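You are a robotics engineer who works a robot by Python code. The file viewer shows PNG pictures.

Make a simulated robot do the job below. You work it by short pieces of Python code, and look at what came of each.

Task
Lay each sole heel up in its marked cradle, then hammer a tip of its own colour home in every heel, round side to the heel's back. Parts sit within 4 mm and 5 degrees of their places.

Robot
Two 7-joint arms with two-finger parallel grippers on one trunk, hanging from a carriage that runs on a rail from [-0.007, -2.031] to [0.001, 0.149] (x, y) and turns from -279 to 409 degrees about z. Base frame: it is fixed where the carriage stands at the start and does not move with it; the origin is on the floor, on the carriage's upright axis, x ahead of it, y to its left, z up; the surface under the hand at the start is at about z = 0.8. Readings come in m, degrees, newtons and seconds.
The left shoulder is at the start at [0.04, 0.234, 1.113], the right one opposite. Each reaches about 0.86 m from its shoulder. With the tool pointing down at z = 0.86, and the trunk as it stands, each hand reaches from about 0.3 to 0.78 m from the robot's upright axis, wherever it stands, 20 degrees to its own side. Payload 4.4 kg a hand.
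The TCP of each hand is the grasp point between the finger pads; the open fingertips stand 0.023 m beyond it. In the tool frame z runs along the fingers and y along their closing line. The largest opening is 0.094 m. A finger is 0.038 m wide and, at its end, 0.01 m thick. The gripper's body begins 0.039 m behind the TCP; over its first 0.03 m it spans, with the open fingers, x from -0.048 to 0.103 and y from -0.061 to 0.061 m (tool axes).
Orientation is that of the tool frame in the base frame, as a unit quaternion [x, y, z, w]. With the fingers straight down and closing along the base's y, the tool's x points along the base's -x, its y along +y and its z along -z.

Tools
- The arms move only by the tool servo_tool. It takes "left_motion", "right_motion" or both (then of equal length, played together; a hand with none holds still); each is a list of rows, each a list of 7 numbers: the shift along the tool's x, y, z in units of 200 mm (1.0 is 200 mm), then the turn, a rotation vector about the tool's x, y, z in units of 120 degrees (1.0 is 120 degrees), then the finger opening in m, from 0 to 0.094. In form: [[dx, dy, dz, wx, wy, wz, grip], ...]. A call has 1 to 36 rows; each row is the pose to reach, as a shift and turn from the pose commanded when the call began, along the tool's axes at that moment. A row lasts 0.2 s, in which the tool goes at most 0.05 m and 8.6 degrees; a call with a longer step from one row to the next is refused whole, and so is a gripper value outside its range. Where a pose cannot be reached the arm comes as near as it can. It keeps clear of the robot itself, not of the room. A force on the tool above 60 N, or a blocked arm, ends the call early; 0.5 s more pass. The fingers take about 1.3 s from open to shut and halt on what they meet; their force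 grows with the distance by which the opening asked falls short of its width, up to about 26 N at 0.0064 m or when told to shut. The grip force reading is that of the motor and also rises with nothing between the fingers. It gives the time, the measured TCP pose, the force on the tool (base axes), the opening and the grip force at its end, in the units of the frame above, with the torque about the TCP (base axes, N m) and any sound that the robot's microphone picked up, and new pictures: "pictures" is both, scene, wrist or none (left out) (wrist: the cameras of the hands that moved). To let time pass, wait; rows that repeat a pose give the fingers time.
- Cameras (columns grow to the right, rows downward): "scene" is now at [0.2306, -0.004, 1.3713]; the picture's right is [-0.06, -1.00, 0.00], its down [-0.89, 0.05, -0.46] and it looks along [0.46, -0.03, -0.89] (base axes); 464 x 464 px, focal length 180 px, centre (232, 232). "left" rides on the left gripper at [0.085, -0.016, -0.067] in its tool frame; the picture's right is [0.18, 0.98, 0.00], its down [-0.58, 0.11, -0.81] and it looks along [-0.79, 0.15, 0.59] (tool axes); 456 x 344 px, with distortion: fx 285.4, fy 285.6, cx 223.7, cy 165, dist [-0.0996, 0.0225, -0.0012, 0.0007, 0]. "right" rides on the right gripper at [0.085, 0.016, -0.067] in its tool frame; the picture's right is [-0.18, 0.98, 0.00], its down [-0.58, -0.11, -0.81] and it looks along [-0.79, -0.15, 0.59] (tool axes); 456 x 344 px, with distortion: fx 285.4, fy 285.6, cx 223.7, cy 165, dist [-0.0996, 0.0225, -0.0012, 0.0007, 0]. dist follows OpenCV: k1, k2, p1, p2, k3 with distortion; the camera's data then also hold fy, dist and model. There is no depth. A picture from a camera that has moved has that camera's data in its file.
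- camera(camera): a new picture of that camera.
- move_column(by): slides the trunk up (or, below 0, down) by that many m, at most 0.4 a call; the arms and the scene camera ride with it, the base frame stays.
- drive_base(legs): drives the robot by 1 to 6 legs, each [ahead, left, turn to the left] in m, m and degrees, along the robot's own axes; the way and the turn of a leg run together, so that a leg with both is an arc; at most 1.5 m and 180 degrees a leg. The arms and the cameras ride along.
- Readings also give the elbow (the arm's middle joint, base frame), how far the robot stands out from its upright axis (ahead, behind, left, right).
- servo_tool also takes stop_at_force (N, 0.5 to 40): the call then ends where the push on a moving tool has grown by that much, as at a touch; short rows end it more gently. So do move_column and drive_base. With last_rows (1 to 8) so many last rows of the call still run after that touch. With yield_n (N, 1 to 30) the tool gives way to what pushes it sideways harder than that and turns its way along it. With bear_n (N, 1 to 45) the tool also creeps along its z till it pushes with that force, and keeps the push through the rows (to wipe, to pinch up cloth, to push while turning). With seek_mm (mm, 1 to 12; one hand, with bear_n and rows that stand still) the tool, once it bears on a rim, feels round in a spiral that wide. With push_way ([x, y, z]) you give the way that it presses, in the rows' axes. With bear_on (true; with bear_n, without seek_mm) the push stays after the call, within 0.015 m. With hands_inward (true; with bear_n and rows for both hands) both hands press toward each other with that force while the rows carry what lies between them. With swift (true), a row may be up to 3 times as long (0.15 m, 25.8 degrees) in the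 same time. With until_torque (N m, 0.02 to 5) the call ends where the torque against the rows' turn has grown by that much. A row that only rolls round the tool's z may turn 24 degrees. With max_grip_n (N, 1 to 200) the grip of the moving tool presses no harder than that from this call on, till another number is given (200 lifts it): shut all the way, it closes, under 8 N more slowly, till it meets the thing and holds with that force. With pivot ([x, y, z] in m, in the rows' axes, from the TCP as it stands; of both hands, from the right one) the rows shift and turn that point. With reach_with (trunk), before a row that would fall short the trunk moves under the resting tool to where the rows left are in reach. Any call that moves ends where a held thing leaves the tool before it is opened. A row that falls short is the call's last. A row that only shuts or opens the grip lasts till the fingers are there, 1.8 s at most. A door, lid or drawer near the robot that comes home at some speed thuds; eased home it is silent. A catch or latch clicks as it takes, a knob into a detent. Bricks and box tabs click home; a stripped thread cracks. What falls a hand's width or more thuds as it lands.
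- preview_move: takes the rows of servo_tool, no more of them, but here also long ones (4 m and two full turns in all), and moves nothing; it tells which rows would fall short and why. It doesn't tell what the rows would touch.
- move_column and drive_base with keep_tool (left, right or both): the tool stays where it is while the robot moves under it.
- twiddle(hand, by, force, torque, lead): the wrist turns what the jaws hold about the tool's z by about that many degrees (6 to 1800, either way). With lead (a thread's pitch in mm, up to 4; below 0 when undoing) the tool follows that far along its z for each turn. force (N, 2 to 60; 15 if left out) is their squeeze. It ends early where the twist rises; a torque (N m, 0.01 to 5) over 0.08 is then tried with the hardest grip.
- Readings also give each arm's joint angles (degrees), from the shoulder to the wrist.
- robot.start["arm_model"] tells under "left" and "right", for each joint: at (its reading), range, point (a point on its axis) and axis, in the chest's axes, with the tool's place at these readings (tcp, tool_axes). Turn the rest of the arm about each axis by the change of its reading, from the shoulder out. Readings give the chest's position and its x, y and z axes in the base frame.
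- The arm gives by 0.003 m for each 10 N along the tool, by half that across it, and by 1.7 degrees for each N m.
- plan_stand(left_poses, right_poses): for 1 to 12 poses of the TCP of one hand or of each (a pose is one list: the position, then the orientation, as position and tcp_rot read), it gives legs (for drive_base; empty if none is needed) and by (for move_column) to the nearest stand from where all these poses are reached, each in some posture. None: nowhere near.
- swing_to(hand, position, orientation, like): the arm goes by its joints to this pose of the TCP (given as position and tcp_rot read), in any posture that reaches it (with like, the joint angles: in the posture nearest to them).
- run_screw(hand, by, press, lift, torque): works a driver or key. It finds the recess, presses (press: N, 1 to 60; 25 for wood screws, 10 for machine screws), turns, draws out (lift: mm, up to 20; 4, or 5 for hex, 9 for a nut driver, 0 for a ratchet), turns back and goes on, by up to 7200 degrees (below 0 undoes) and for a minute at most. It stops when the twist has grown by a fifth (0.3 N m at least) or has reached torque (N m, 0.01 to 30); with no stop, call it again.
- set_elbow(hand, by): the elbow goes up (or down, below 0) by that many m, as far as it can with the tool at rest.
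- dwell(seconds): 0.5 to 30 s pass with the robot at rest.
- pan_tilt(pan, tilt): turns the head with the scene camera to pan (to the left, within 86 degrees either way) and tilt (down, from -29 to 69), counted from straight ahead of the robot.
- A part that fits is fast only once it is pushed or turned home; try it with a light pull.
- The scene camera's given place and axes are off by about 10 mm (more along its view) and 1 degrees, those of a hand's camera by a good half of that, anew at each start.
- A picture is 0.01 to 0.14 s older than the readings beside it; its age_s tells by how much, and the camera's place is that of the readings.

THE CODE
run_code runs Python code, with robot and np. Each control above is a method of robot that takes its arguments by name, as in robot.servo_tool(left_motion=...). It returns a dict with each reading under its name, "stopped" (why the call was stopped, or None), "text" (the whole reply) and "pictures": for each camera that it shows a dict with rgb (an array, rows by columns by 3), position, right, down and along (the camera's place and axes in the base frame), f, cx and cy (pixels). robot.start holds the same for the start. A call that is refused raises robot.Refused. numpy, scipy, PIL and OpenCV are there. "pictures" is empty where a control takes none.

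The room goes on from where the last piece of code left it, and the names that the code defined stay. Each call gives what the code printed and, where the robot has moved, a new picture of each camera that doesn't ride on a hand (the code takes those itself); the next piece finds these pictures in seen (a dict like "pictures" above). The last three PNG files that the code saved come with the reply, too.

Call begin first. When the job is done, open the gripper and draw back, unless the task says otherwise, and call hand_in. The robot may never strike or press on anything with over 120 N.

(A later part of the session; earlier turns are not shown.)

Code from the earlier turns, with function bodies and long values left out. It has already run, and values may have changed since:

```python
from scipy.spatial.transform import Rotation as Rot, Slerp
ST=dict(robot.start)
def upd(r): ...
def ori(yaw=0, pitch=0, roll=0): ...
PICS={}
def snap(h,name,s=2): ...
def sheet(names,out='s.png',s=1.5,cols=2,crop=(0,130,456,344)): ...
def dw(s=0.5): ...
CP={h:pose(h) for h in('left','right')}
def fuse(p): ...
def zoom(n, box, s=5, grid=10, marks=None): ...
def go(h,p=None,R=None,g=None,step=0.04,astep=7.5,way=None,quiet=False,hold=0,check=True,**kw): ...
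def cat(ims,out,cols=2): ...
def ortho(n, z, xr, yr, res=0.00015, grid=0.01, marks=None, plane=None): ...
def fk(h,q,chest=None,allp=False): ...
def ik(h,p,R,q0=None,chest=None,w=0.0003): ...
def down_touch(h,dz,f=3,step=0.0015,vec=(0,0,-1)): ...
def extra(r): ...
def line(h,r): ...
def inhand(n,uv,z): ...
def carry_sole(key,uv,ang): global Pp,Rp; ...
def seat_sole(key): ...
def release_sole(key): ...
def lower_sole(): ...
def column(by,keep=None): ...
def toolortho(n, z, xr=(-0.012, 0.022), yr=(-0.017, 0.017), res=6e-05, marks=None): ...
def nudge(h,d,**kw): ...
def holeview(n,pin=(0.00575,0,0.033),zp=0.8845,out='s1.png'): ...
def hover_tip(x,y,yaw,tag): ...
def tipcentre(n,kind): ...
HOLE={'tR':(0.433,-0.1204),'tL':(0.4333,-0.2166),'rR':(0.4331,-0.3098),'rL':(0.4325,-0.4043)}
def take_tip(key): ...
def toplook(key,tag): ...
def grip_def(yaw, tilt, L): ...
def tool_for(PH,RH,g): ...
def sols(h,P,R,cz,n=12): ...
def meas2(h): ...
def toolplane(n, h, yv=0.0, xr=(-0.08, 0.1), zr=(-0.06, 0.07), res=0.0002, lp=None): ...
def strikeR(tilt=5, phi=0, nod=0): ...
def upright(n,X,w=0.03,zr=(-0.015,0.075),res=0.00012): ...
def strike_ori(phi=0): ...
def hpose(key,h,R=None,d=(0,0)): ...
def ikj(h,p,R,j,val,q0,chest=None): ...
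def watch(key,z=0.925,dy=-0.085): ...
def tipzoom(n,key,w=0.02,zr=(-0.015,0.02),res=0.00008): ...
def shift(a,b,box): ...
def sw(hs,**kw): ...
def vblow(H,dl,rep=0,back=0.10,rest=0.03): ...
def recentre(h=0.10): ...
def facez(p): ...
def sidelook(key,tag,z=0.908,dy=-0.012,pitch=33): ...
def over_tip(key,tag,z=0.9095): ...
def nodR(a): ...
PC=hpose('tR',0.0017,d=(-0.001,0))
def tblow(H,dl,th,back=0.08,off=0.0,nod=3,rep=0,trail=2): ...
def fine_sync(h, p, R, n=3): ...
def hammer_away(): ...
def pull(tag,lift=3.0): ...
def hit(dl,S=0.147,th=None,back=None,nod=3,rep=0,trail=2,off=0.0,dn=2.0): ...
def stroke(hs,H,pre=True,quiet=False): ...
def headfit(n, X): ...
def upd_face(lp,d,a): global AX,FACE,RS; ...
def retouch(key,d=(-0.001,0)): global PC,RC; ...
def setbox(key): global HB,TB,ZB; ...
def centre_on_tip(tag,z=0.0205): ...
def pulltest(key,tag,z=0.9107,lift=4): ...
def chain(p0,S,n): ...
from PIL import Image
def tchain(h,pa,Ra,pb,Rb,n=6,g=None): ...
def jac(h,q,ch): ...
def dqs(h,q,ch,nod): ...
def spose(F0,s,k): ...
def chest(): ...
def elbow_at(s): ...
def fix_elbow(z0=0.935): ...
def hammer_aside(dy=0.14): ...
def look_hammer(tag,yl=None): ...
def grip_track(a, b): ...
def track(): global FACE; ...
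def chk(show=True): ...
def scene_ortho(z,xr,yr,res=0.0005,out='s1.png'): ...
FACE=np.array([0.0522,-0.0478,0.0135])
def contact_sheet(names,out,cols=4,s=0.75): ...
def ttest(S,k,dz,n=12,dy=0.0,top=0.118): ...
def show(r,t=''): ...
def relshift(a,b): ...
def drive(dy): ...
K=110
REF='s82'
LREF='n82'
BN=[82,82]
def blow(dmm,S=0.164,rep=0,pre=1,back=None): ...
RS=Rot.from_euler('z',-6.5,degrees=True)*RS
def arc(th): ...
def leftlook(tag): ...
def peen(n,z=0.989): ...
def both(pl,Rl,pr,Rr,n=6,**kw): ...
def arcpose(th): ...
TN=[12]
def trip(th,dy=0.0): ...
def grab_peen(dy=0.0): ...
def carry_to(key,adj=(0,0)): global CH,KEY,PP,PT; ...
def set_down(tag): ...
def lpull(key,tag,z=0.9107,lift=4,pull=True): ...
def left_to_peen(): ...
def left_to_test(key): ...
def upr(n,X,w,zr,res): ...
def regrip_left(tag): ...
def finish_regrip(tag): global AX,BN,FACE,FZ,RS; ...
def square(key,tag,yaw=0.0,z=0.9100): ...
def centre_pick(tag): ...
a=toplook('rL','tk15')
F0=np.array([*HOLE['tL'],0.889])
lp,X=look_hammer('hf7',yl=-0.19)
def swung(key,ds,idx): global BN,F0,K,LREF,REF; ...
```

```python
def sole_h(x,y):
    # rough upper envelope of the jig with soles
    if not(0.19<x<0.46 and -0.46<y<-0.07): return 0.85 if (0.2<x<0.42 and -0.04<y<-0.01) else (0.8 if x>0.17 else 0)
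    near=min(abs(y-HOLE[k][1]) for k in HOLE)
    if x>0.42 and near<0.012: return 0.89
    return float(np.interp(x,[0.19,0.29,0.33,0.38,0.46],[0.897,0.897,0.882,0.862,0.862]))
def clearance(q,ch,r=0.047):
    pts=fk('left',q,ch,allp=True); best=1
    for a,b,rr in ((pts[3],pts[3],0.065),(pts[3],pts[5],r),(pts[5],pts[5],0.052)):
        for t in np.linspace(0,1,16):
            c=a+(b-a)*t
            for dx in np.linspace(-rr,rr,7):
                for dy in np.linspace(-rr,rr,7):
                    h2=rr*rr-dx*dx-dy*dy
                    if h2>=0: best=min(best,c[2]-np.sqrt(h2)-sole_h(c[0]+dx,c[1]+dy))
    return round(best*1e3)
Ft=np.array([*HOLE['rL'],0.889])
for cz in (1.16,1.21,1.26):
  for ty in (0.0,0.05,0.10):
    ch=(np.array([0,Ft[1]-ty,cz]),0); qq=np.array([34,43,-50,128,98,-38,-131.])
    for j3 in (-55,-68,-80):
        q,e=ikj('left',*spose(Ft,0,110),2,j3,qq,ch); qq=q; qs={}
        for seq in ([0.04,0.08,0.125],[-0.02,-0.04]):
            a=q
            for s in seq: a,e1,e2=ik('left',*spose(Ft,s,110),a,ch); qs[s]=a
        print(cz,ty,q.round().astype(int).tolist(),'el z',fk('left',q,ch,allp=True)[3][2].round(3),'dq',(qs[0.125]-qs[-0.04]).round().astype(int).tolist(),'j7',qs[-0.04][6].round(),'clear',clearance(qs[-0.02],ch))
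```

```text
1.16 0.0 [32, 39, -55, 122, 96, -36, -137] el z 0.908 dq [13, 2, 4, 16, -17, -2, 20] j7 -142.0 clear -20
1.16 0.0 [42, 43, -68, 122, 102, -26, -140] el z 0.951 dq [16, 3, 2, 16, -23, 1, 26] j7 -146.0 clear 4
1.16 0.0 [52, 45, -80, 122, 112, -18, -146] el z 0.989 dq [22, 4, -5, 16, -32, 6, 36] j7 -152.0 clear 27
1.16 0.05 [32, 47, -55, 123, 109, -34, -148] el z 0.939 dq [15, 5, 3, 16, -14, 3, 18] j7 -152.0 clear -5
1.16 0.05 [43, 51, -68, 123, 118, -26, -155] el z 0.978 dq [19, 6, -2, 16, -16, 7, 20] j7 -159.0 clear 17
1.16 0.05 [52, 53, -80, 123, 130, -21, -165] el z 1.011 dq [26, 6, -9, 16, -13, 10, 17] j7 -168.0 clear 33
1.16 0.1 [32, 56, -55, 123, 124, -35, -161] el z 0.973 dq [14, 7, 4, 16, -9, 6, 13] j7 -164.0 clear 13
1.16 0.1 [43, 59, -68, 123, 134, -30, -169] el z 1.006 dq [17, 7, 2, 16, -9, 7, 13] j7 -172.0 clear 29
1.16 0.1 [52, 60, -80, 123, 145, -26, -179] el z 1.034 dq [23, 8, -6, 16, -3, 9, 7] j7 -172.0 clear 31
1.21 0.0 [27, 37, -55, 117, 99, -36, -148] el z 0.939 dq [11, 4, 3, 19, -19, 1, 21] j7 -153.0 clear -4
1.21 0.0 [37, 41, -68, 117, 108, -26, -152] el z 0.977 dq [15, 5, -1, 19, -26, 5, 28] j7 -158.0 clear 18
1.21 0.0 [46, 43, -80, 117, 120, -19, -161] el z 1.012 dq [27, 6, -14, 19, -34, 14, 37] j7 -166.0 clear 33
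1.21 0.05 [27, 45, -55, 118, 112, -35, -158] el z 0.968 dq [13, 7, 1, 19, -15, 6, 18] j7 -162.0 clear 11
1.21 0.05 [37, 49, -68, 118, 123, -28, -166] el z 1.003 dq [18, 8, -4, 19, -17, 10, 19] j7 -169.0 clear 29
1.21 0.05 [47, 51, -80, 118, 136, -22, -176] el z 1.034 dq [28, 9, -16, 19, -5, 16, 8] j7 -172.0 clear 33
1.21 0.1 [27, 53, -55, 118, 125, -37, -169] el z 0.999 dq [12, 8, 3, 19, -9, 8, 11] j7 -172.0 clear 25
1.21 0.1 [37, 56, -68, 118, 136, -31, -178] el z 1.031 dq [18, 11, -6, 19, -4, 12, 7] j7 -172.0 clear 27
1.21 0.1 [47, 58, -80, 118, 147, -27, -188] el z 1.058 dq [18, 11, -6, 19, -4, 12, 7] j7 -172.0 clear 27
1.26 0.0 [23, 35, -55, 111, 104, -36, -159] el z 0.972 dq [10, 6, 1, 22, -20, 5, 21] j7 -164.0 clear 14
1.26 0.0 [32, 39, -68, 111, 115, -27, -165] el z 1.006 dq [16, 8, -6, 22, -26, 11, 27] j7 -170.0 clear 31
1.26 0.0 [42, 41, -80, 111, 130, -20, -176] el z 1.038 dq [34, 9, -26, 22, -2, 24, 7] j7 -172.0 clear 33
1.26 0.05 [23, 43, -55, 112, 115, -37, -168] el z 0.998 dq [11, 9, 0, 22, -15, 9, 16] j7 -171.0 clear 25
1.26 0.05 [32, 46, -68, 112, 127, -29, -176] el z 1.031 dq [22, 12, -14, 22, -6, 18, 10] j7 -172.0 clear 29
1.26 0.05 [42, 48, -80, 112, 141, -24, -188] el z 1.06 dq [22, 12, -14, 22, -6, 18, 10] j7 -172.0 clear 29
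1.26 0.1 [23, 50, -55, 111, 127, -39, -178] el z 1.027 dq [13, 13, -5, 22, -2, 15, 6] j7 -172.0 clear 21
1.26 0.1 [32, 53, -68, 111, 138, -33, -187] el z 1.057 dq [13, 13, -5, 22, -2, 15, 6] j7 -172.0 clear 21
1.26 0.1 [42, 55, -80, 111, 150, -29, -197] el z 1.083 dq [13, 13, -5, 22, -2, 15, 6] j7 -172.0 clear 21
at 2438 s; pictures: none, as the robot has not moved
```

```python
EZ=1.0
def fix_elbow(z0=None):
    z0=EZ
    for i in range(2):
        e,q=elbow_at(0)
        if abs(e[2]-z0)>0.008: upd(robot.set_elbow(hand='left',by=float(np.clip(z0-e[2],-0.1,0.1))))
    e,q=elbow_at(-0.02); c=clearance(q,chest()); print('   elbow',e,'q',q.astype(int).tolist(),'clear',c); assert c>=15,(e,q)
p=CP['right'][0]; go('right',[0.42,p[1]-0.03,0.985],None,quiet=True); go('right',[0.42,-0.43,0.99],None,quiet=True)
go('left',hpose('tL',0.09),RS,quiet=True,step=0.02)
drive(HOLE['rR'][1]-0.09-ST['chest position'][1]); column(1.14-ST['chest position'][2])
upd(robot.set_elbow(hand='left',by=0.04))
go('left',hpose('rR',0.09),RS,quiet=True,step=0.02); F0=np.array([*HOLE['rR'],0.889]); fix_elbow()
swung('rR',(38,39,39),110)
```

```text
[0.0012, -0.4, -0.6] [-0.0014, -0.3988, 1.1321] None []
[-0.0021, -0.4003, 1.1398] []
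left p [ 0.379  -0.2407  1.0351] F [0.3, 0.5, -5.0] M [0.06, 0.18, 0.0] w 0.0222 gf 25.9 j [32, 62, -35, 130, 128, -44, -146] stop  
right p [ 0.4222 -0.4669  0.9979] F [-0.3, 0.1, -0.6] M [0.0, 0.03, -0.05] w 0.0943 gf 0.0 j [82, 41, -80, 122, 92, -67, -11] stop  
   elbow [0.208 0.135 0.985] q [44, 58, -69, 123, 133, -29, -166] clear 30
   elbow [0.206 0.134 0.985] q [44, 58, -69, 123, 133, -29, -166] clear 31
sync [1.  2.7 0.9] [ 0.   -0.03  0.29]
left p [ 0.3801 -0.3015  0.9369] F [1.0, 0.8, -3.2] M [0.03, 0.12, -0.01] w 0.0222 gf 26.4 j [40, 57, -62, 125, 126, -31, -159] stop stopped in row 10 (left hand): the force on the tool changed by as much as was asked; the  
contact face [ 0.4335 -0.3122  0.8889] off mm [ 0.7 -3.2] rot [-0.1 -0.4 -0.4]
w110 view dir [0.114  0.9935 0.    ] height 0.053333952828169995 dist 0.19598077181257165
   elbow [0.208 0.133 0.987] q [44, 58, -69, 123, 133, -29, -166] clear 33
dl 38 start [ 0.6 -4.   0.3] end [ 1.1 -5.1  3. ] dt 1.5 F [0.1, -0.9, -5.7] w 0.0222 j [53, 60, -59, 135, 116, -28, -145] []
    s111 tip [-0.14, 0.15] heel [-0.19, 0.13] grip px 5.12 total mm 2.5
   elbow [0.212 0.134 0.987] q [46, 58, -71, 123, 134, -28, -166] clear 35
dl 39 start [ 2.  -5.6  2.2] end [-3.  -9.4  3. ] dt 1.8 F [-0.6, 0.1, -4.2] w 0.0222 j [53, 59, -58, 136, 113, -28, -142] []
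    s112 tip [0.09, -0.12] heel [0.18, -0.19] grip px 5.84 total mm 4.1
   elbow [0.212 0.133 0.985] q [45, 57, -70, 123, 133, -28, -166] clear 30
dl 39 start [-2.1 -7.9  2.9] end [  1.5 -13.5  -3.4] dt 1.4 F [0.7, 0.2, -4.7] w 0.0223 j [52, 58, -59, 135, 112, -28, -142] []
    s113 tip [-0.04, -0.12] heel [0.08, -0.14] grip px 14.3 total mm 8.0
at 2474 s; pictures: scene, s3.png, s2.png, s1.png
```

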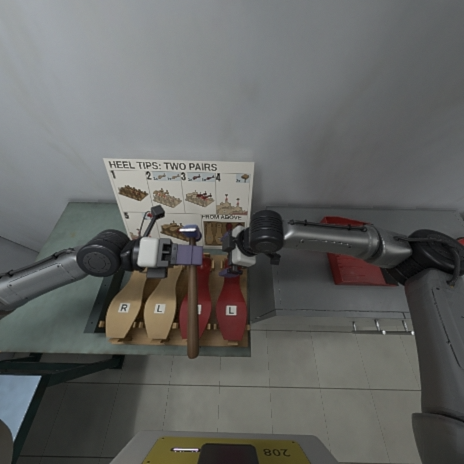

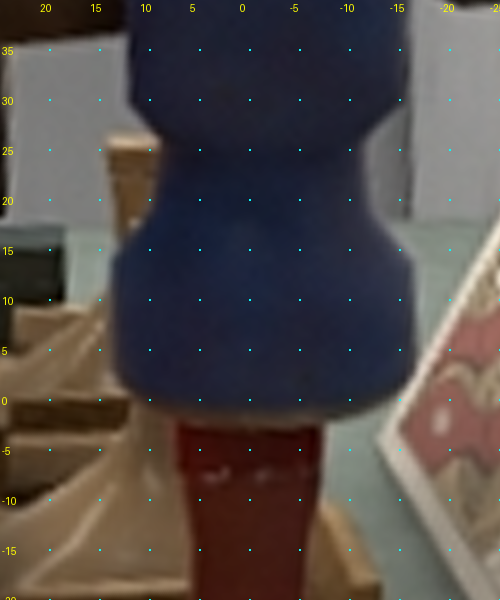

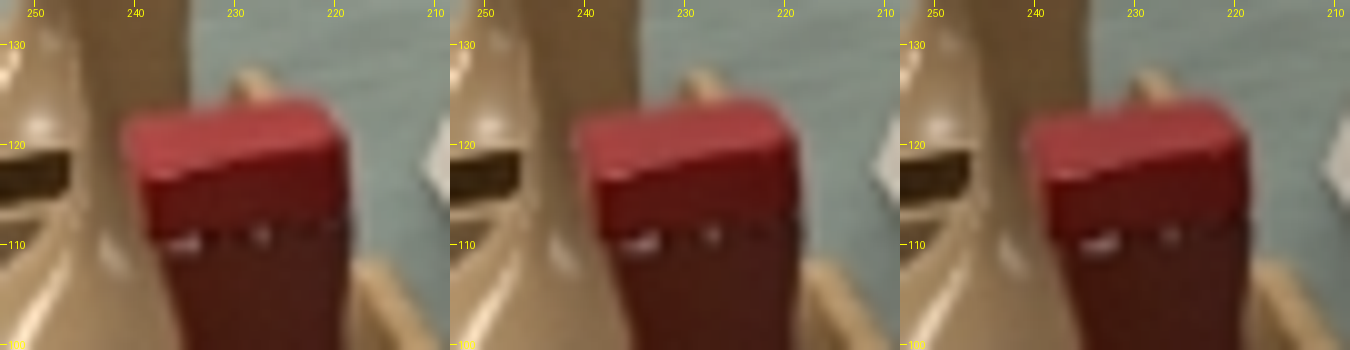

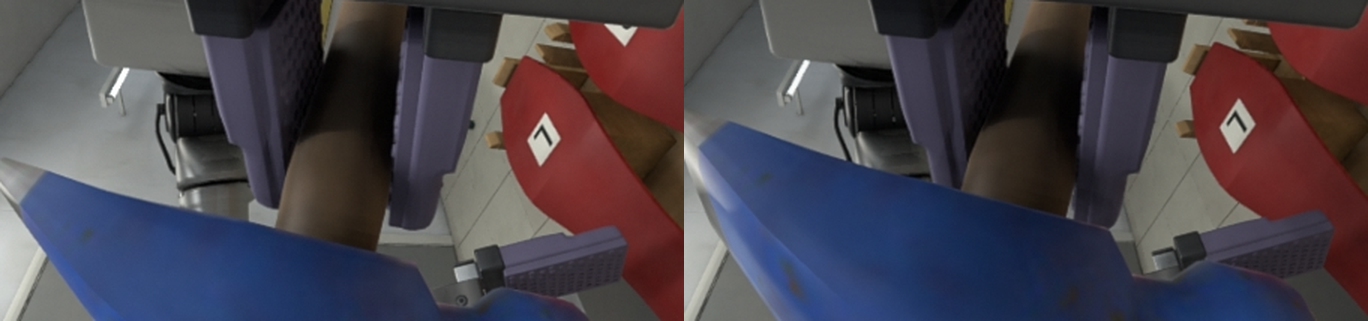

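```python
p=CP['right'][0]; go('right',[0.42,p[1]-0.03,0.99],None,quiet=True)
go('left',hpose('rR',0.09),RS,quiet=True,step=0.02)
drive(HOLE['rL'][1]-0.09-ST['chest position'][1])
go('left',hpose('rL',0.09),RS,quiet=True,step=0.02); F0=np.array([*HOLE['rL'],0.889]); fix_elbow()
_blow=blow
def blow(d):
    fix_elbow(); fine_sync('left',*spose(F0,0.12,K),n=2); return _blow(d)
swung('rL',(38,38,38),120)
```

```text
[-0.0062, -0.4907, -0.4] [-0.0026, -0.4942, 1.14] None []
   elbow [0.212 0.036 0.985] q [46, 57, -71, 123, 133, -28, -165] clear 27
   elbow [0.211 0.036 0.983] q [45, 57, -70, 123, 132, -28, -165] clear 25
sync [-0.2  1.2  1.7] [-0.06  0.09  0.16]
left p [ 0.3814 -0.4012  0.9365] F [-0.4, -0.3, -4.4] M [0.0, 0.1, 0.0] w 0.0223 gf 26.2 j [41, 56, -63, 125, 126, -30, -159] stop stopped in row 8 (left hand): the force on the tool changed by as much as was asked; the c 
contact face [ 0.4345 -0.4059  0.8891] off mm [ 2.2 -1.9] rot [-0.2 -0.1 -0.3]
w120 view dir [0.1232 0.9924 0.    ] height 0.054859553017245655 dist 0.19371014503801
   elbow [0.213 0.035 0.986] q [45, 57, -71, 123, 133, -28, -166] clear 25
sync [ 0.3 -1.2  0.4] [-0.07  0.1  -0.26]
   elbow [0.212 0.035 0.985] q [45, 56, -71, 123, 132, -28, -165] clear 23
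dl 38 start [-0.6 -0.9  0.9] end [-4.9 -0.1  3.3] dt 1.9 F [0.1, -0.7, -4.3] w 0.0223 j [52, 60, -57, 136, 114, -28, -143] []
    s121 tip [-0.01, -0.1] heel [0.08, -0.14] grip px 8.03 total mm 10.2
   elbow [0.217 0.035 0.988] q [48, 57, -73, 123, 134, -27, -166] clear 29
sync [-1.1  0.5  1.8] [ 0.22 -0.02  0.2 ]
   elbow [0.217 0.035 0.99 ] q [48, 57, -73, 123, 135, -27, -167] clear 31
dl 38 start [0.1 0.2 0.5] end [  7.7   2.2 -14.1] dt 1.4 F [0.1, 0.2, -4.6] w 0.0226 j [53, 60, -62, 133, 119, -27, -151] []
    s122 tip [0.06, -0.2] heel [0.11, -0.13] grip px 9.77 total mm 12.8
   elbow [0.218 0.033 0.985] q [46, 56, -72, 123, 132, -27, -165] clear 23
sync [ 4.5  1.6 -7.4] [-0.29 -0.19 -0.1 ]
   elbow [0.217 0.033 0.984] q [46, 56, -72, 123, 132, -27, -165] clear 23
dl 38 start [-1.  -1.3  1.9] end [5.1 2.9 0.3] dt 1.4 F [0.1, 0.3, -5.6] w 0.0226 j [54, 59, -60, 134, 116, -28, -146] []
    s123 tip [-0.11, 0.1] heel [-0.15, 0.05] grip px 10.86 total mm 15.7
at 2516 s; pictures: scene, s3.png, s2.png, s1.png
```

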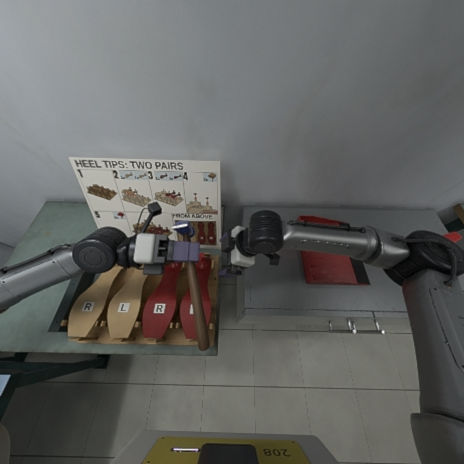

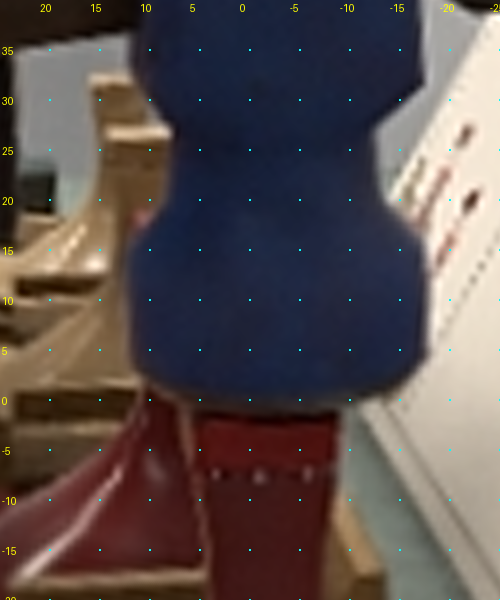

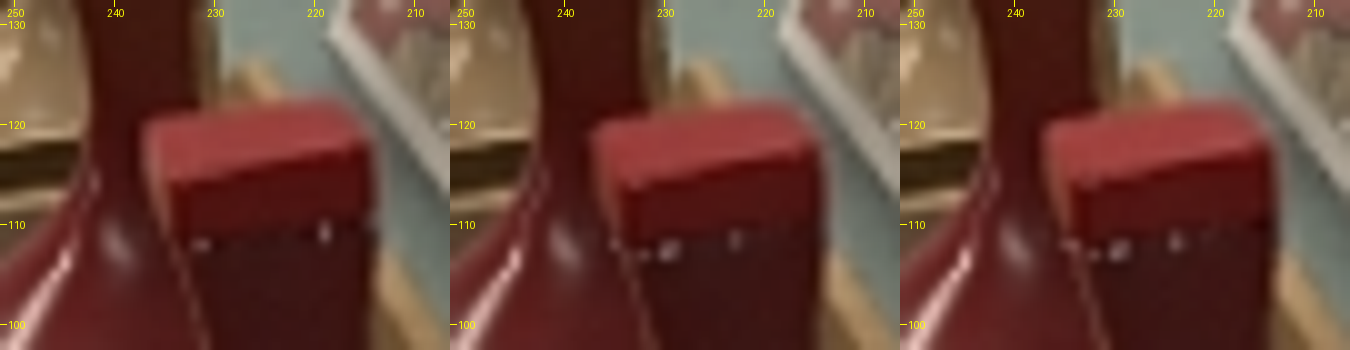

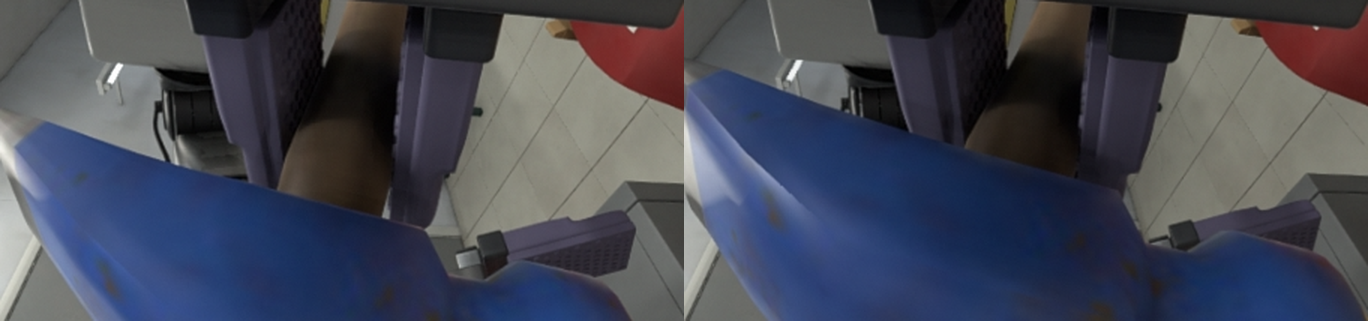

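```python
p=CP['right'][0]; go('right',[0.42,p[1]-0.02,0.985],None,quiet=True)
go('left',[0.365,-0.18,1.06],RS,quiet=True,step=0.03,hold=1); line('left',ST); print(ST['left_elbow'])
go('right',[0.42,-0.44,0.975],ori(20,0),g=0.06,quiet=True)
a=toplook('rL','tk16'); b=toplook('rR','tk17'); cat([b,a],'s2.png')
pulltest('rR','y20',lift=2.5); Image.open('s1.png').save('s3.png')
pulltest('rL','y21',lift=2.5)
```

```text
left p [ 0.3641 -0.1808  1.0662] F [0.0, 0.6, -4.4] M [-0.04, 0.13, 0.02] w 0.0226 gf 26.1 j [-4, 72, 10, 120, 148, -67, -161] stop  
[0.0678, 0.096, 1.0281]
sync [-2.1  3.4  1.3] [-0.16 -0.32  0.05]
[ 0.4386 -0.3092  0.9096] 1.0500000000000007 14.9
(np.float64(0.3500000000000014), np.float64(14.7))
right p [ 0.437  -0.3086  0.9103] F [-1.2, 0.4, -0.5] M [-0.04, 0.02, 0.01] w 0.0146 gf 6.6 j [84, -11, -93, 78, 85, -87, 88] stop  
right p [ 0.4359 -0.308   0.9134] F [-1.0, -0.9, 0.4] M [-0.03, -0.02, -0.03] w 0.0146 gf 6.9 j [84, -11, -93, 78, 85, -87, 88] stop  
sync [-0.1 -0.5 -1.1] [ 0.15  0.27 -0.  ]
[ 0.4392 -0.4049  0.9111] 0.14999999999999858 14.7
right p [ 0.4383 -0.4049  0.9113] F [0.8, 0.0, -0.3] M [0.03, -0.03, -0.04] w 0.0143 gf 6.3 j [82, 4, -92, 95, 82, -88, 90] stop  
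right p [ 0.4369 -0.4044  0.9137] F [-0.5, -0.3, 0.0] M [0.0, -0.01, -0.03] w 0.0143 gf 6.6 j [84, 4, -93, 95, 84, -87, 91] stop
at 2560 s; pictures: scene, s2.png, s3.png, s1.png
```

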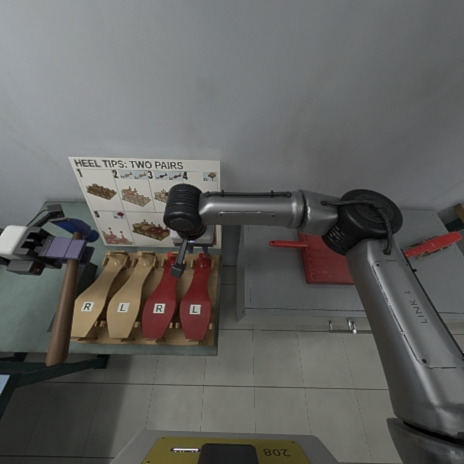

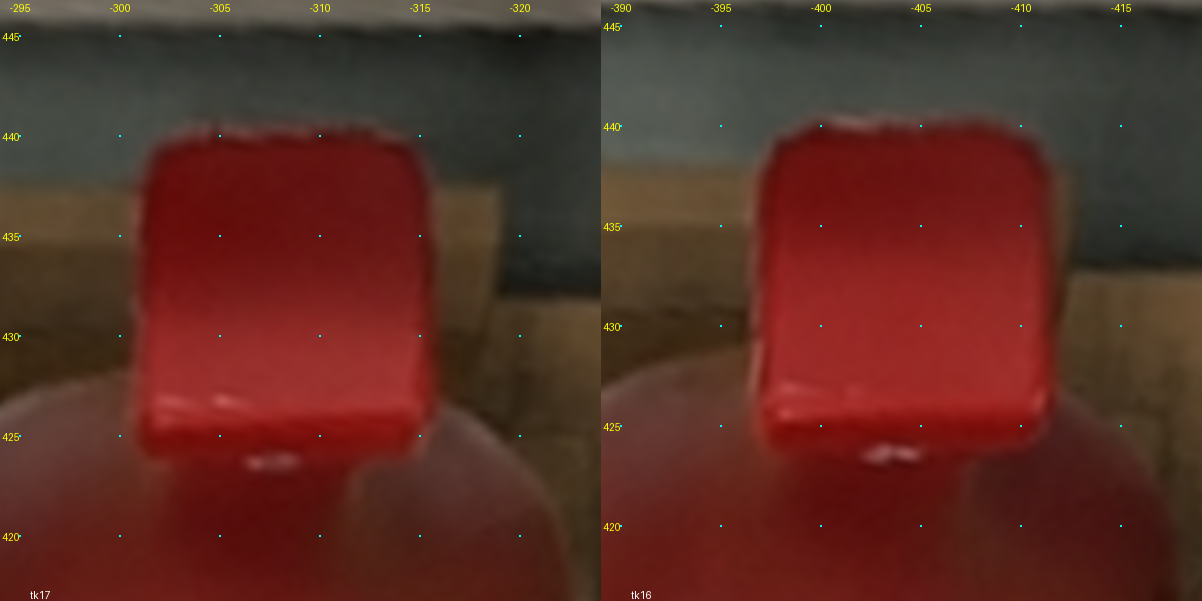

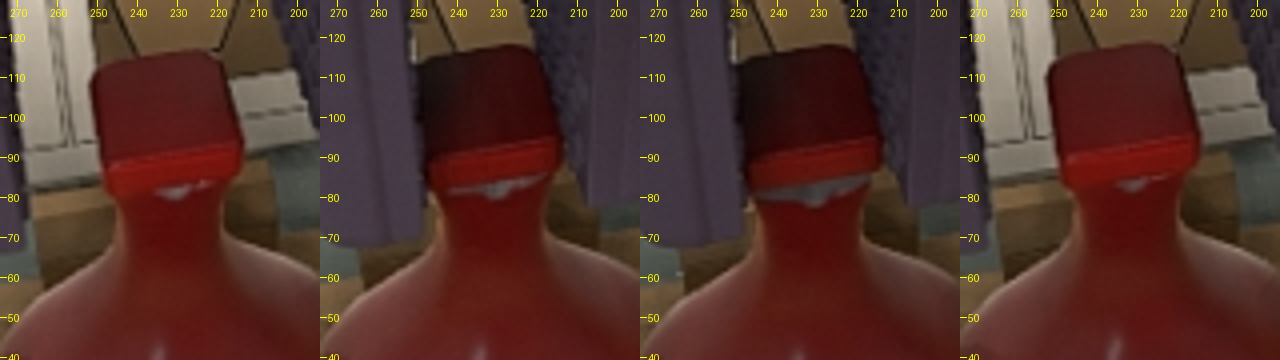

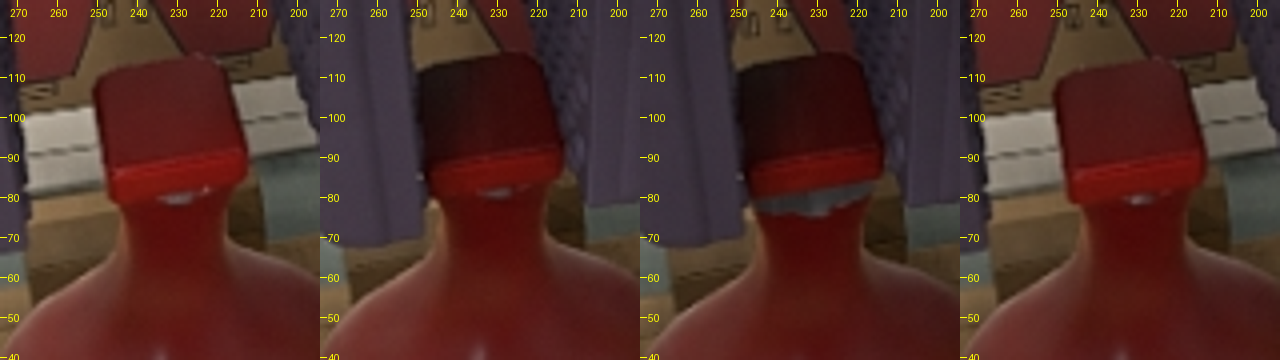

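```python
go('right',[0.41,-0.72,1.0],ori(50,15),g=0.094,quiet=True)
go('left',[0.365,-0.40,1.05],RS,quiet=True,step=0.03)
column(1.275-ST['chest position'][2])
drive(HOLE['rR'][1]+0.04-ST['chest position'][1])
go('right',[0.41,-0.46,1.0],ori(90,30),quiet=True)
go('left',[0.35,-0.25,1.06],RS,quiet=True,step=0.025); line('left',ST); print(ST['left_elbow'],clearance(np.array(ST['left_joint angles']),chest()))
lp,X=look_hammer('hf8',yl=-0.25); snap('left','n130'); print(FACE,ST['left_elbow'],clearance(np.array(ST['left_joint angles']),chest()))
scene_ortho(1.0,(0.13,0.47),(-0.39,-0.13),0.0004,'s3.png')
```

```text
[-0.0026, -0.4945, 1.2754] []
left p [ 0.3622 -0.4031  1.1947] F [0.6, 0.6, -5.1] M [-0.04, 0.17, 0.02] w 0.0227 gf 25.6 j [34, 47, -31, 136, 104, -49, -120] stop  
right p [ 0.4096 -0.7211  1.1354] F [-0.4, -0.6, 0.3] M [-0.04, -0.04, -0.01] w 0.0941 gf 0.0 j [89, 62, -86, 132, 87, -79, 20] stop  
[-0.0009, -0.2733, -0.1] [-0.0022, -0.2715, 1.2751] None []
left p [ 0.3477 -0.2489  1.0601] F [-0.1, 0.2, -4.9] M [-0.05, 0.18, 0.04] w 0.0227 gf 26.2 j [22, 37, -44, 129, 88, -43, -131] stop  
[0.1805, 0.1733, 0.9927] 126
hf8b view dir [0.6358 0.7719 0.    ] height 0.020118083006534837 dist 0.22864693493385116
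hf8a view dir [0.0257 0.9997 0.    ] height 0.03288393116371424 dist 0.21513934502046952
[ 0.0515 -0.0466  0.0054] [0.1544, 0.1663, 0.9767] 92
at 2583 s; pictures: scene, s1.png, s2.png, s3.png
```

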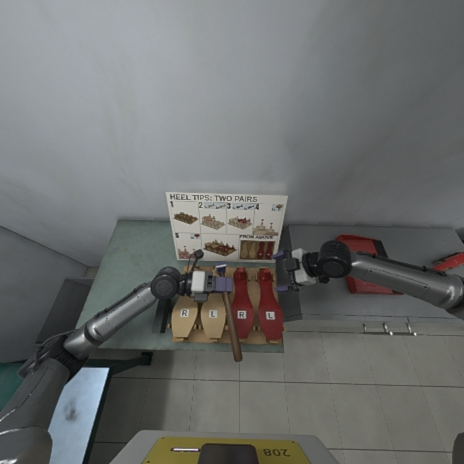

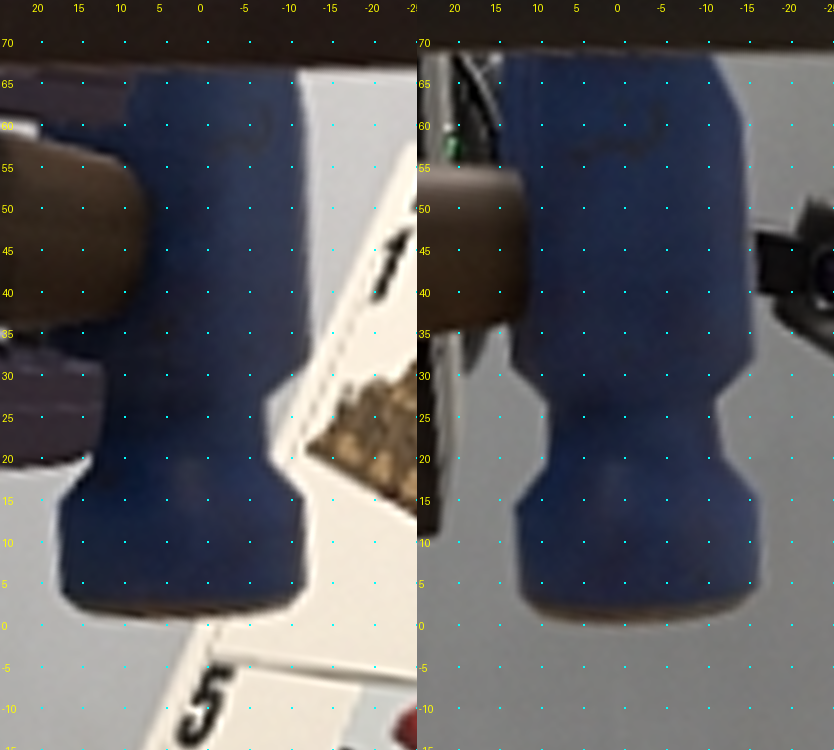

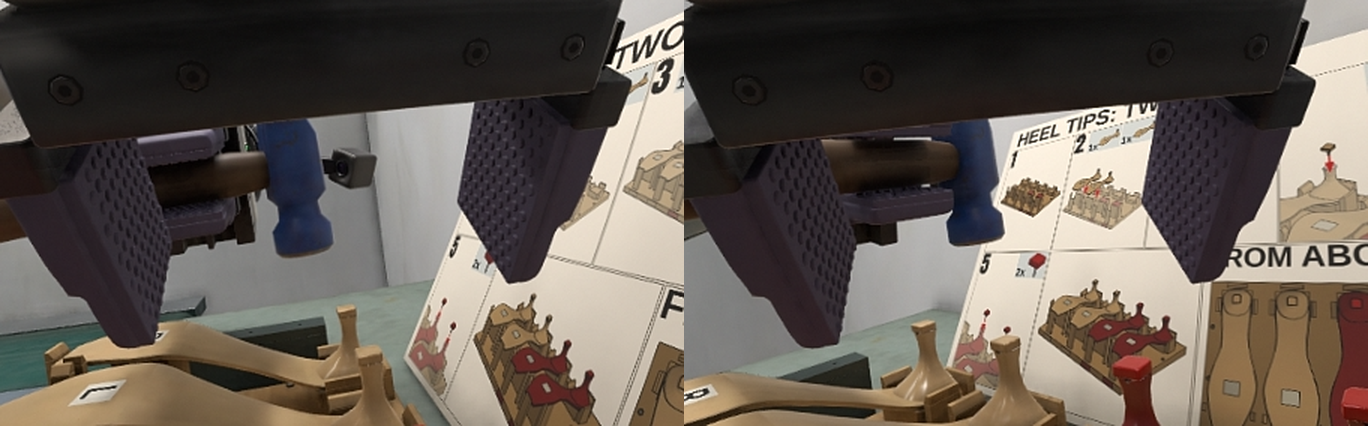

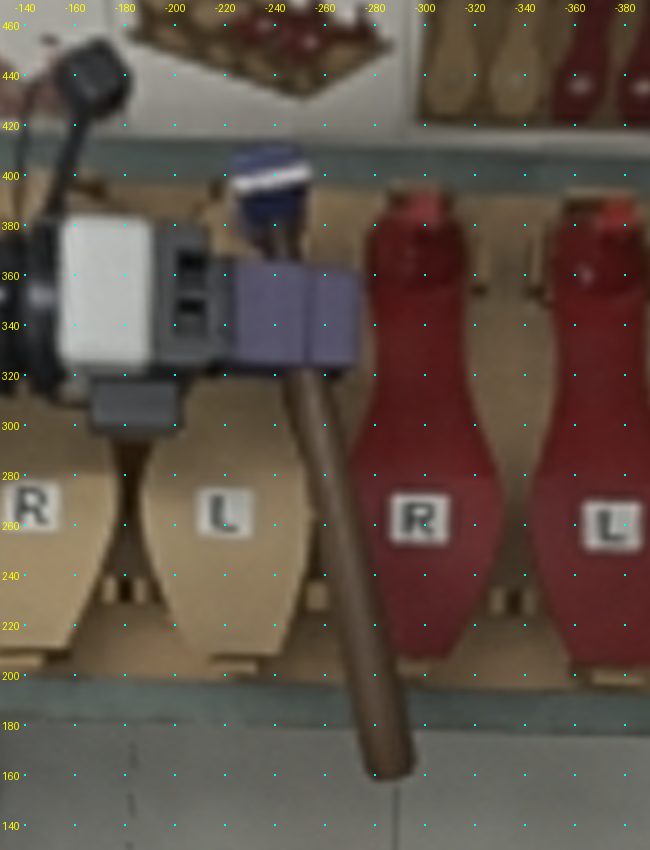

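```python
upd_face(lp,(1.5,6.5,1.0),(-0.02,0.0)); RS=Rot.from_euler('z',-12,degrees=True)*RS
KEY='rR'; x,y=HOLE[KEY]; F0=np.array([x,y,0.889]); K=0
go('left',hpose(KEY,0.07),RS,quiet=True,step=0.015); e,q=elbow_at(0); print(e,q,clearance(q,chest()))
if e[2]<0.985: upd(robot.set_elbow(hand='left',by=float(0.99-e[2])))
e,q=elbow_at(0); print(e,q,clearance(q,chest())); assert clearance(q,chest())>20
go('left',hpose(KEY,0.035),RS,quiet=True,step=0.015); watch(KEY)
f=retouch(KEY,d=(0.0,0.0)); snap('right','w30'); line('left',ST); print(ST['left_elbow'],clearance(np.array(ST['left_joint angles']),chest()))
cat([upright('w30',np.array([x,y,0.889]),0.025,(-0.02,0.04),0.0001)],'s3.png')
go('right',[0.41,y-0.10,0.98],None,quiet=True); go('right',[0.30,y-0.10,0.995],ori(30,0),g=0.05,quiet=True)
go('right',[0.24,y-0.004,0.985],ori(0,0),quiet=True,step=0.02); fine_sync('right',[0.228,y-0.004,0.978],ori(0,0)); snap('right','tj0'); line('right',ST)
ortho('tj0',0.937,(0.18,0.36),(y-0.05,y+0.05),0.0002,grid=0.01).save('s1.png')
```

```text
[ 0.0531 -0.0469 -0.0011] [ 0.0041  0.9805 -0.1964] [ 0.0008 -0.9805 -0.1964]
[0.192 0.089 0.956] [  22.   23.  -50.  100.  103.  -54. -163.] 29
[0.222 0.113 0.984] [  30.   28.  -61.  100.  111.  -45. -167.] 33
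sync [-3.  -0.7  1. ] [0.09 0.12 0.16]
left p [ 0.3794 -0.3078  0.9347] F [0.3, 0.4, -3.5] M [-0.04, 0.08, 0.0] w 0.0227 gf 26.2 j [29, 28, -61, 100, 112, -46, -167] stop stopped in row 9 (left hand): the force on the tool changed by as much as was asked; the c 
contact face [ 0.434  -0.3084  0.889 ] off mm [1.2 0.6] rot [ 0.  -0.2 -0.3]
left p [ 0.3794 -0.3078  0.9347] F [-0.5, 0.8, -4.1] M [0.03, 0.14, -0.01] w 0.0227 gf 25.8 j [29, 28, -61, 100, 112, -46, -167] stop  
[0.2238, 0.1118, 0.9848] 42
w30 view dir [0.1281 0.9918 0.    ] height 0.053515608074098164 dist 0.1963375460875991
sync [-0.7 -0.4 -0.9] [0.07 0.06 0.03]
right p [ 0.2266 -0.3121  0.9773] F [0.1, -0.4, 0.0] M [-0.04, 0.01, 0.01] w 0.0495 gf 0.1 j [62, 21, -97, 140, 60, -99, 118] stop
at 2605 s; pictures: scene, s3.png, s1.png
```

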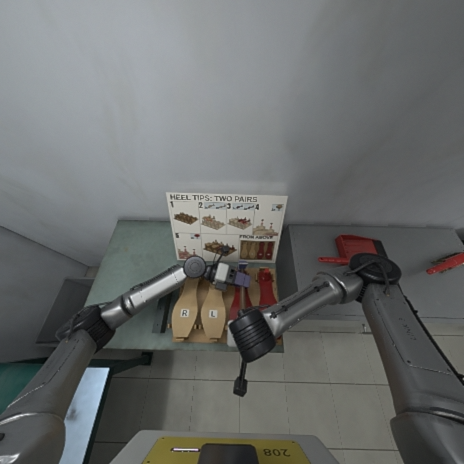

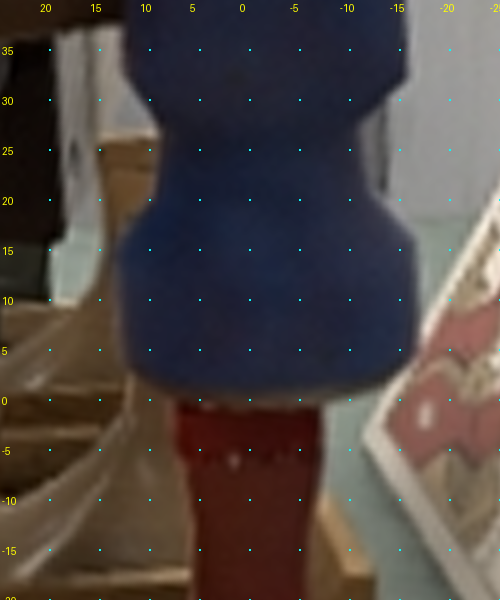

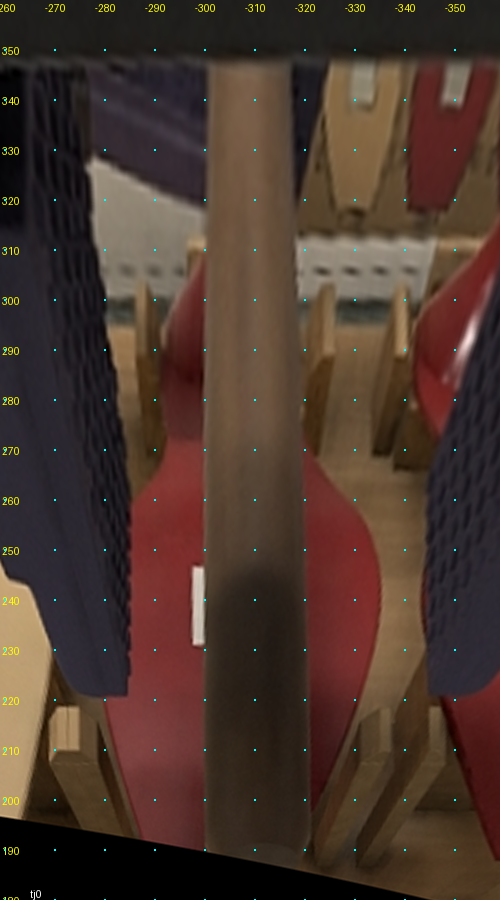

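```python
psi=0.7; UX=Rot.from_euler('z',psi,degrees=True).apply([1,0,0]); UY=Rot.from_euler('z',psi,degrees=True).apply([0,1,0])
RT=Rot.from_rotvec(UX*np.radians(6))*ori(psi,0); PT=np.array([0.223,-0.3107,0.9405]); CH=np.array([0.217,-0.3103,0.937])
RLT=ori(180+psi,0); PP=np.array([0.4245,-0.3078,0.980])
go('right',PT+[0,-0.002,0.02],RT,quiet=True,step=0.008); fine_sync('right',PT+[0,-0.001,0.010],RT)
r=go('right',PT,RT,step=0.003,stop_at_force=4); assert not r['stopped']
go('right',None,None,g=0.0,max_grip_n=200,quiet=True); r=dw(1.0); line('right',r); line('left',r); snap('right','tj2')
assert 0.02<r['right_grip_width']<0.024
go('left',None,None,g=0.034,quiet=True); r=dw(1.0); line('right',r); line('left',r); snap('left','tj3l')
p,R=CP['left']; r=go('left',p+R.apply([0,0,-0.052]),R,g=0.036,step=0.004,stop_at_force=3,quiet=True); assert not r['stopped']
go('left',[0.385,y+0.09,0.985],R,g=0.05,quiet=True,step=0.02)
go('left',[0.40,y+0.09,1.05],RLT,quiet=True); go('left',PP+[0,0,0.06],RLT,quiet=True,step=0.02); fine_sync('left',PP+[0,0,0.042],RLT); snap('left','tj6l'); line('left',ST); line('right',ST)
cat([peen('tj6l')],'s1.png'); sheet(['th3','tj2','th6l','tj6l'],'s2.png',crop=(0,60,456,344))
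```

```text
sync [-0.6  0.  -0.2] [ 0.07  0.01 -0.21]
right p [ 0.2237 -0.3111  0.9414] F [-0.2, 0.2, 0.0] M [-0.01, 0.0, 0.0] w 0.0495 gf 0.1 j [57, 25, -100, 138, 50, -92, 113] stop  
right p [ 0.224  -0.3109  0.9404] F [-0.5, -0.8, 0.1] M [-0.01, -0.01, -0.03] w 0.0212 gf 25.7 j [57, 25, -100, 138, 50, -92, 113] stop  
left p [ 0.3793 -0.3078  0.9348] F [-1.2, 0.9, -3.7] M [0.03, 0.1, -0.06] w 0.0227 gf 26.4 j [29, 28, -61, 100, 112, -46, -167] stop  
right p [ 0.2241 -0.3109  0.9403] F [0.2, 0.0, 0.0] M [-0.01, -0.02, -0.03] w 0.0212 gf 26.1 j [57, 25, -100, 138, 50, -92, 113] stop  
left p [ 0.3794 -0.307   0.9347] F [0.0, 0.1, 0.5] M [0.01, 0.0, -0.01] w 0.0344 gf 0.0 j [29, 28, -61, 100, 112, -46, -167] stop  
sync [1.5 1.4 0.6] [-0.02 -0.15 -0.07]
left p [ 0.4251 -0.3078  1.0227] F [-1.2, -0.8, -0.7] M [-0.01, 0.02, -0.02] w 0.0503 gf 0.1 j [71, 13, -84, 105, 73, -96, -90] stop  
right p [ 0.2241 -0.3108  0.9403] F [-0.4, -0.8, 0.0] M [-0.04, 0.03, -0.01] w 0.0212 gf 26.2 j [57, 25, -100, 138, 50, -92, 113] stop
at 2627 s; pictures: scene, s1.png, s2.png
```

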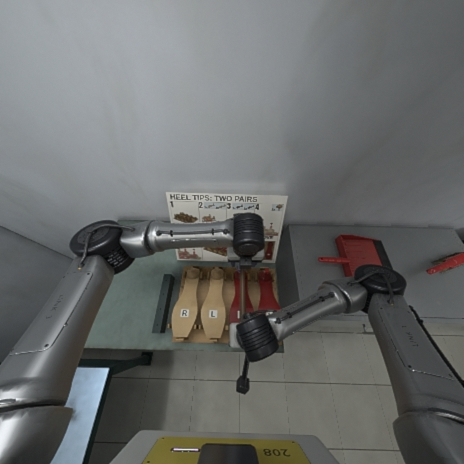

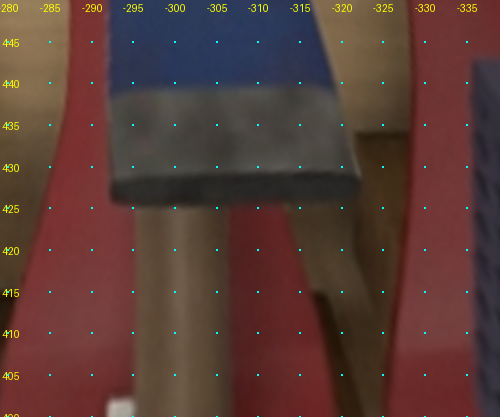

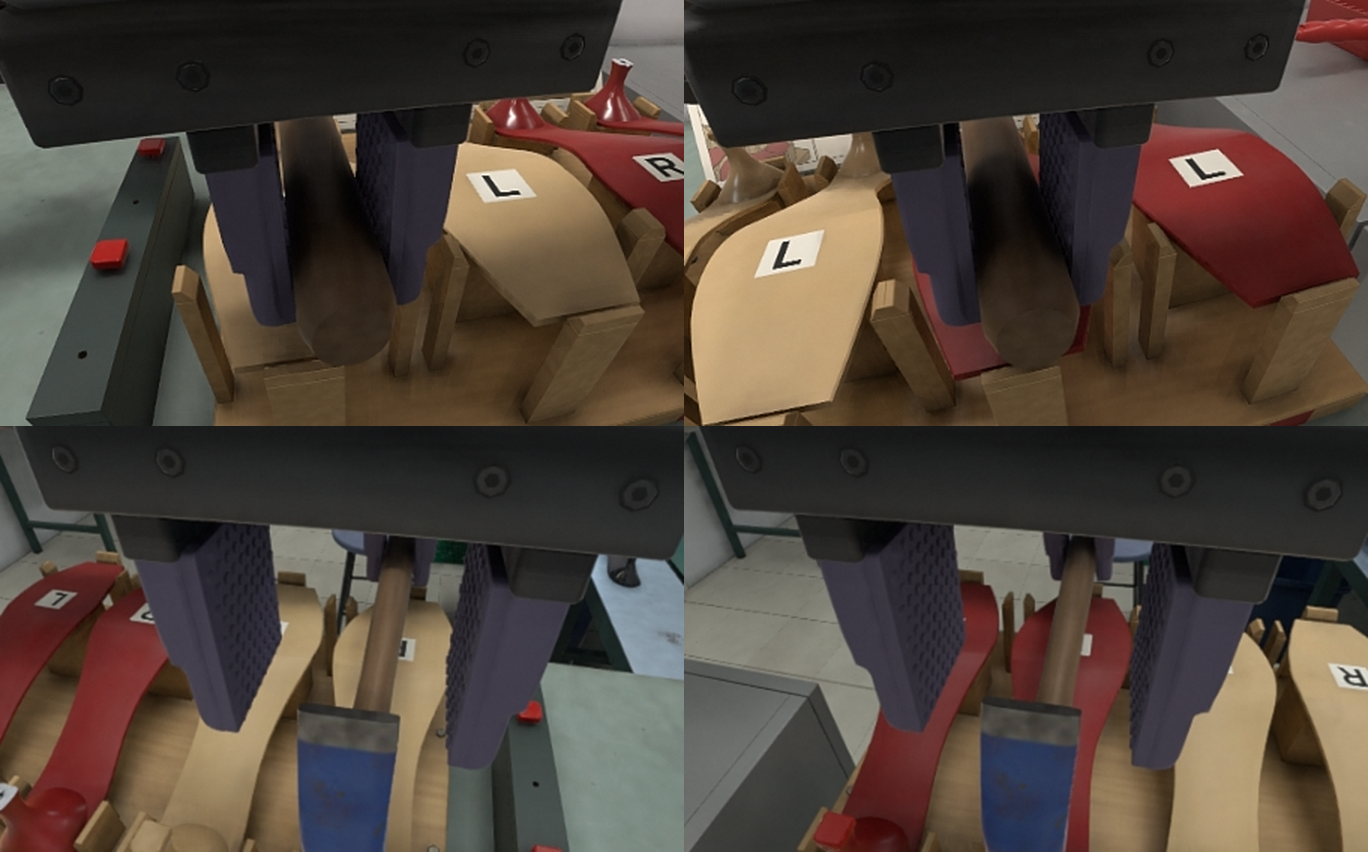

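```python
PP=np.array([0.424,-0.3083,0.980]); PICS['th%dl'%TN[0]]=PICS['tj6l']
for i in range(3): trip(19)
cat([peen('tj6l'),peen('th%dl'%TN[0])],'s1.png')
```

```text
sync [-0.2 -1.4 -0.7] [ 0.   -0.09  0.02]
up [-1.7, 0.6, -6.0] [0.01, -0.06, -0.01] R [1.7, -0.2, 0.7] [0.01, -0.11, -0.04] 0.0213
after [-1.0, -0.5, 0.5] [-0.01, 0.06, -0.08] 0.0212 []
sync [ 0.3 -0.7  1.4] [ 0.09  0.3  -0.51]
up [0.8, 0.6, -4.3] [0.02, -0.03, -0.02] R [-0.3, -0.3, 0.7] [0.02, -0.05, 0.01] 0.022
after [-0.2, -0.1, 0.2] [-0.02, 0.09, -0.06] 0.0219 []
sync [-0.4  0.7 -2. ] [-0.2  -0.27  0.15]
up [1.5, -0.4, -4.0] [0.02, -0.02, 0.16] R [-1.0, 0.0, 0.0] [-0.02, -0.07, -0.12] 0.0217
after [0.1, 0.6, 0.1] [-0.04, 0.1, -0.07] 0.0219 []
at 2671 s; pictures: scene, s2.png, s1.png
```

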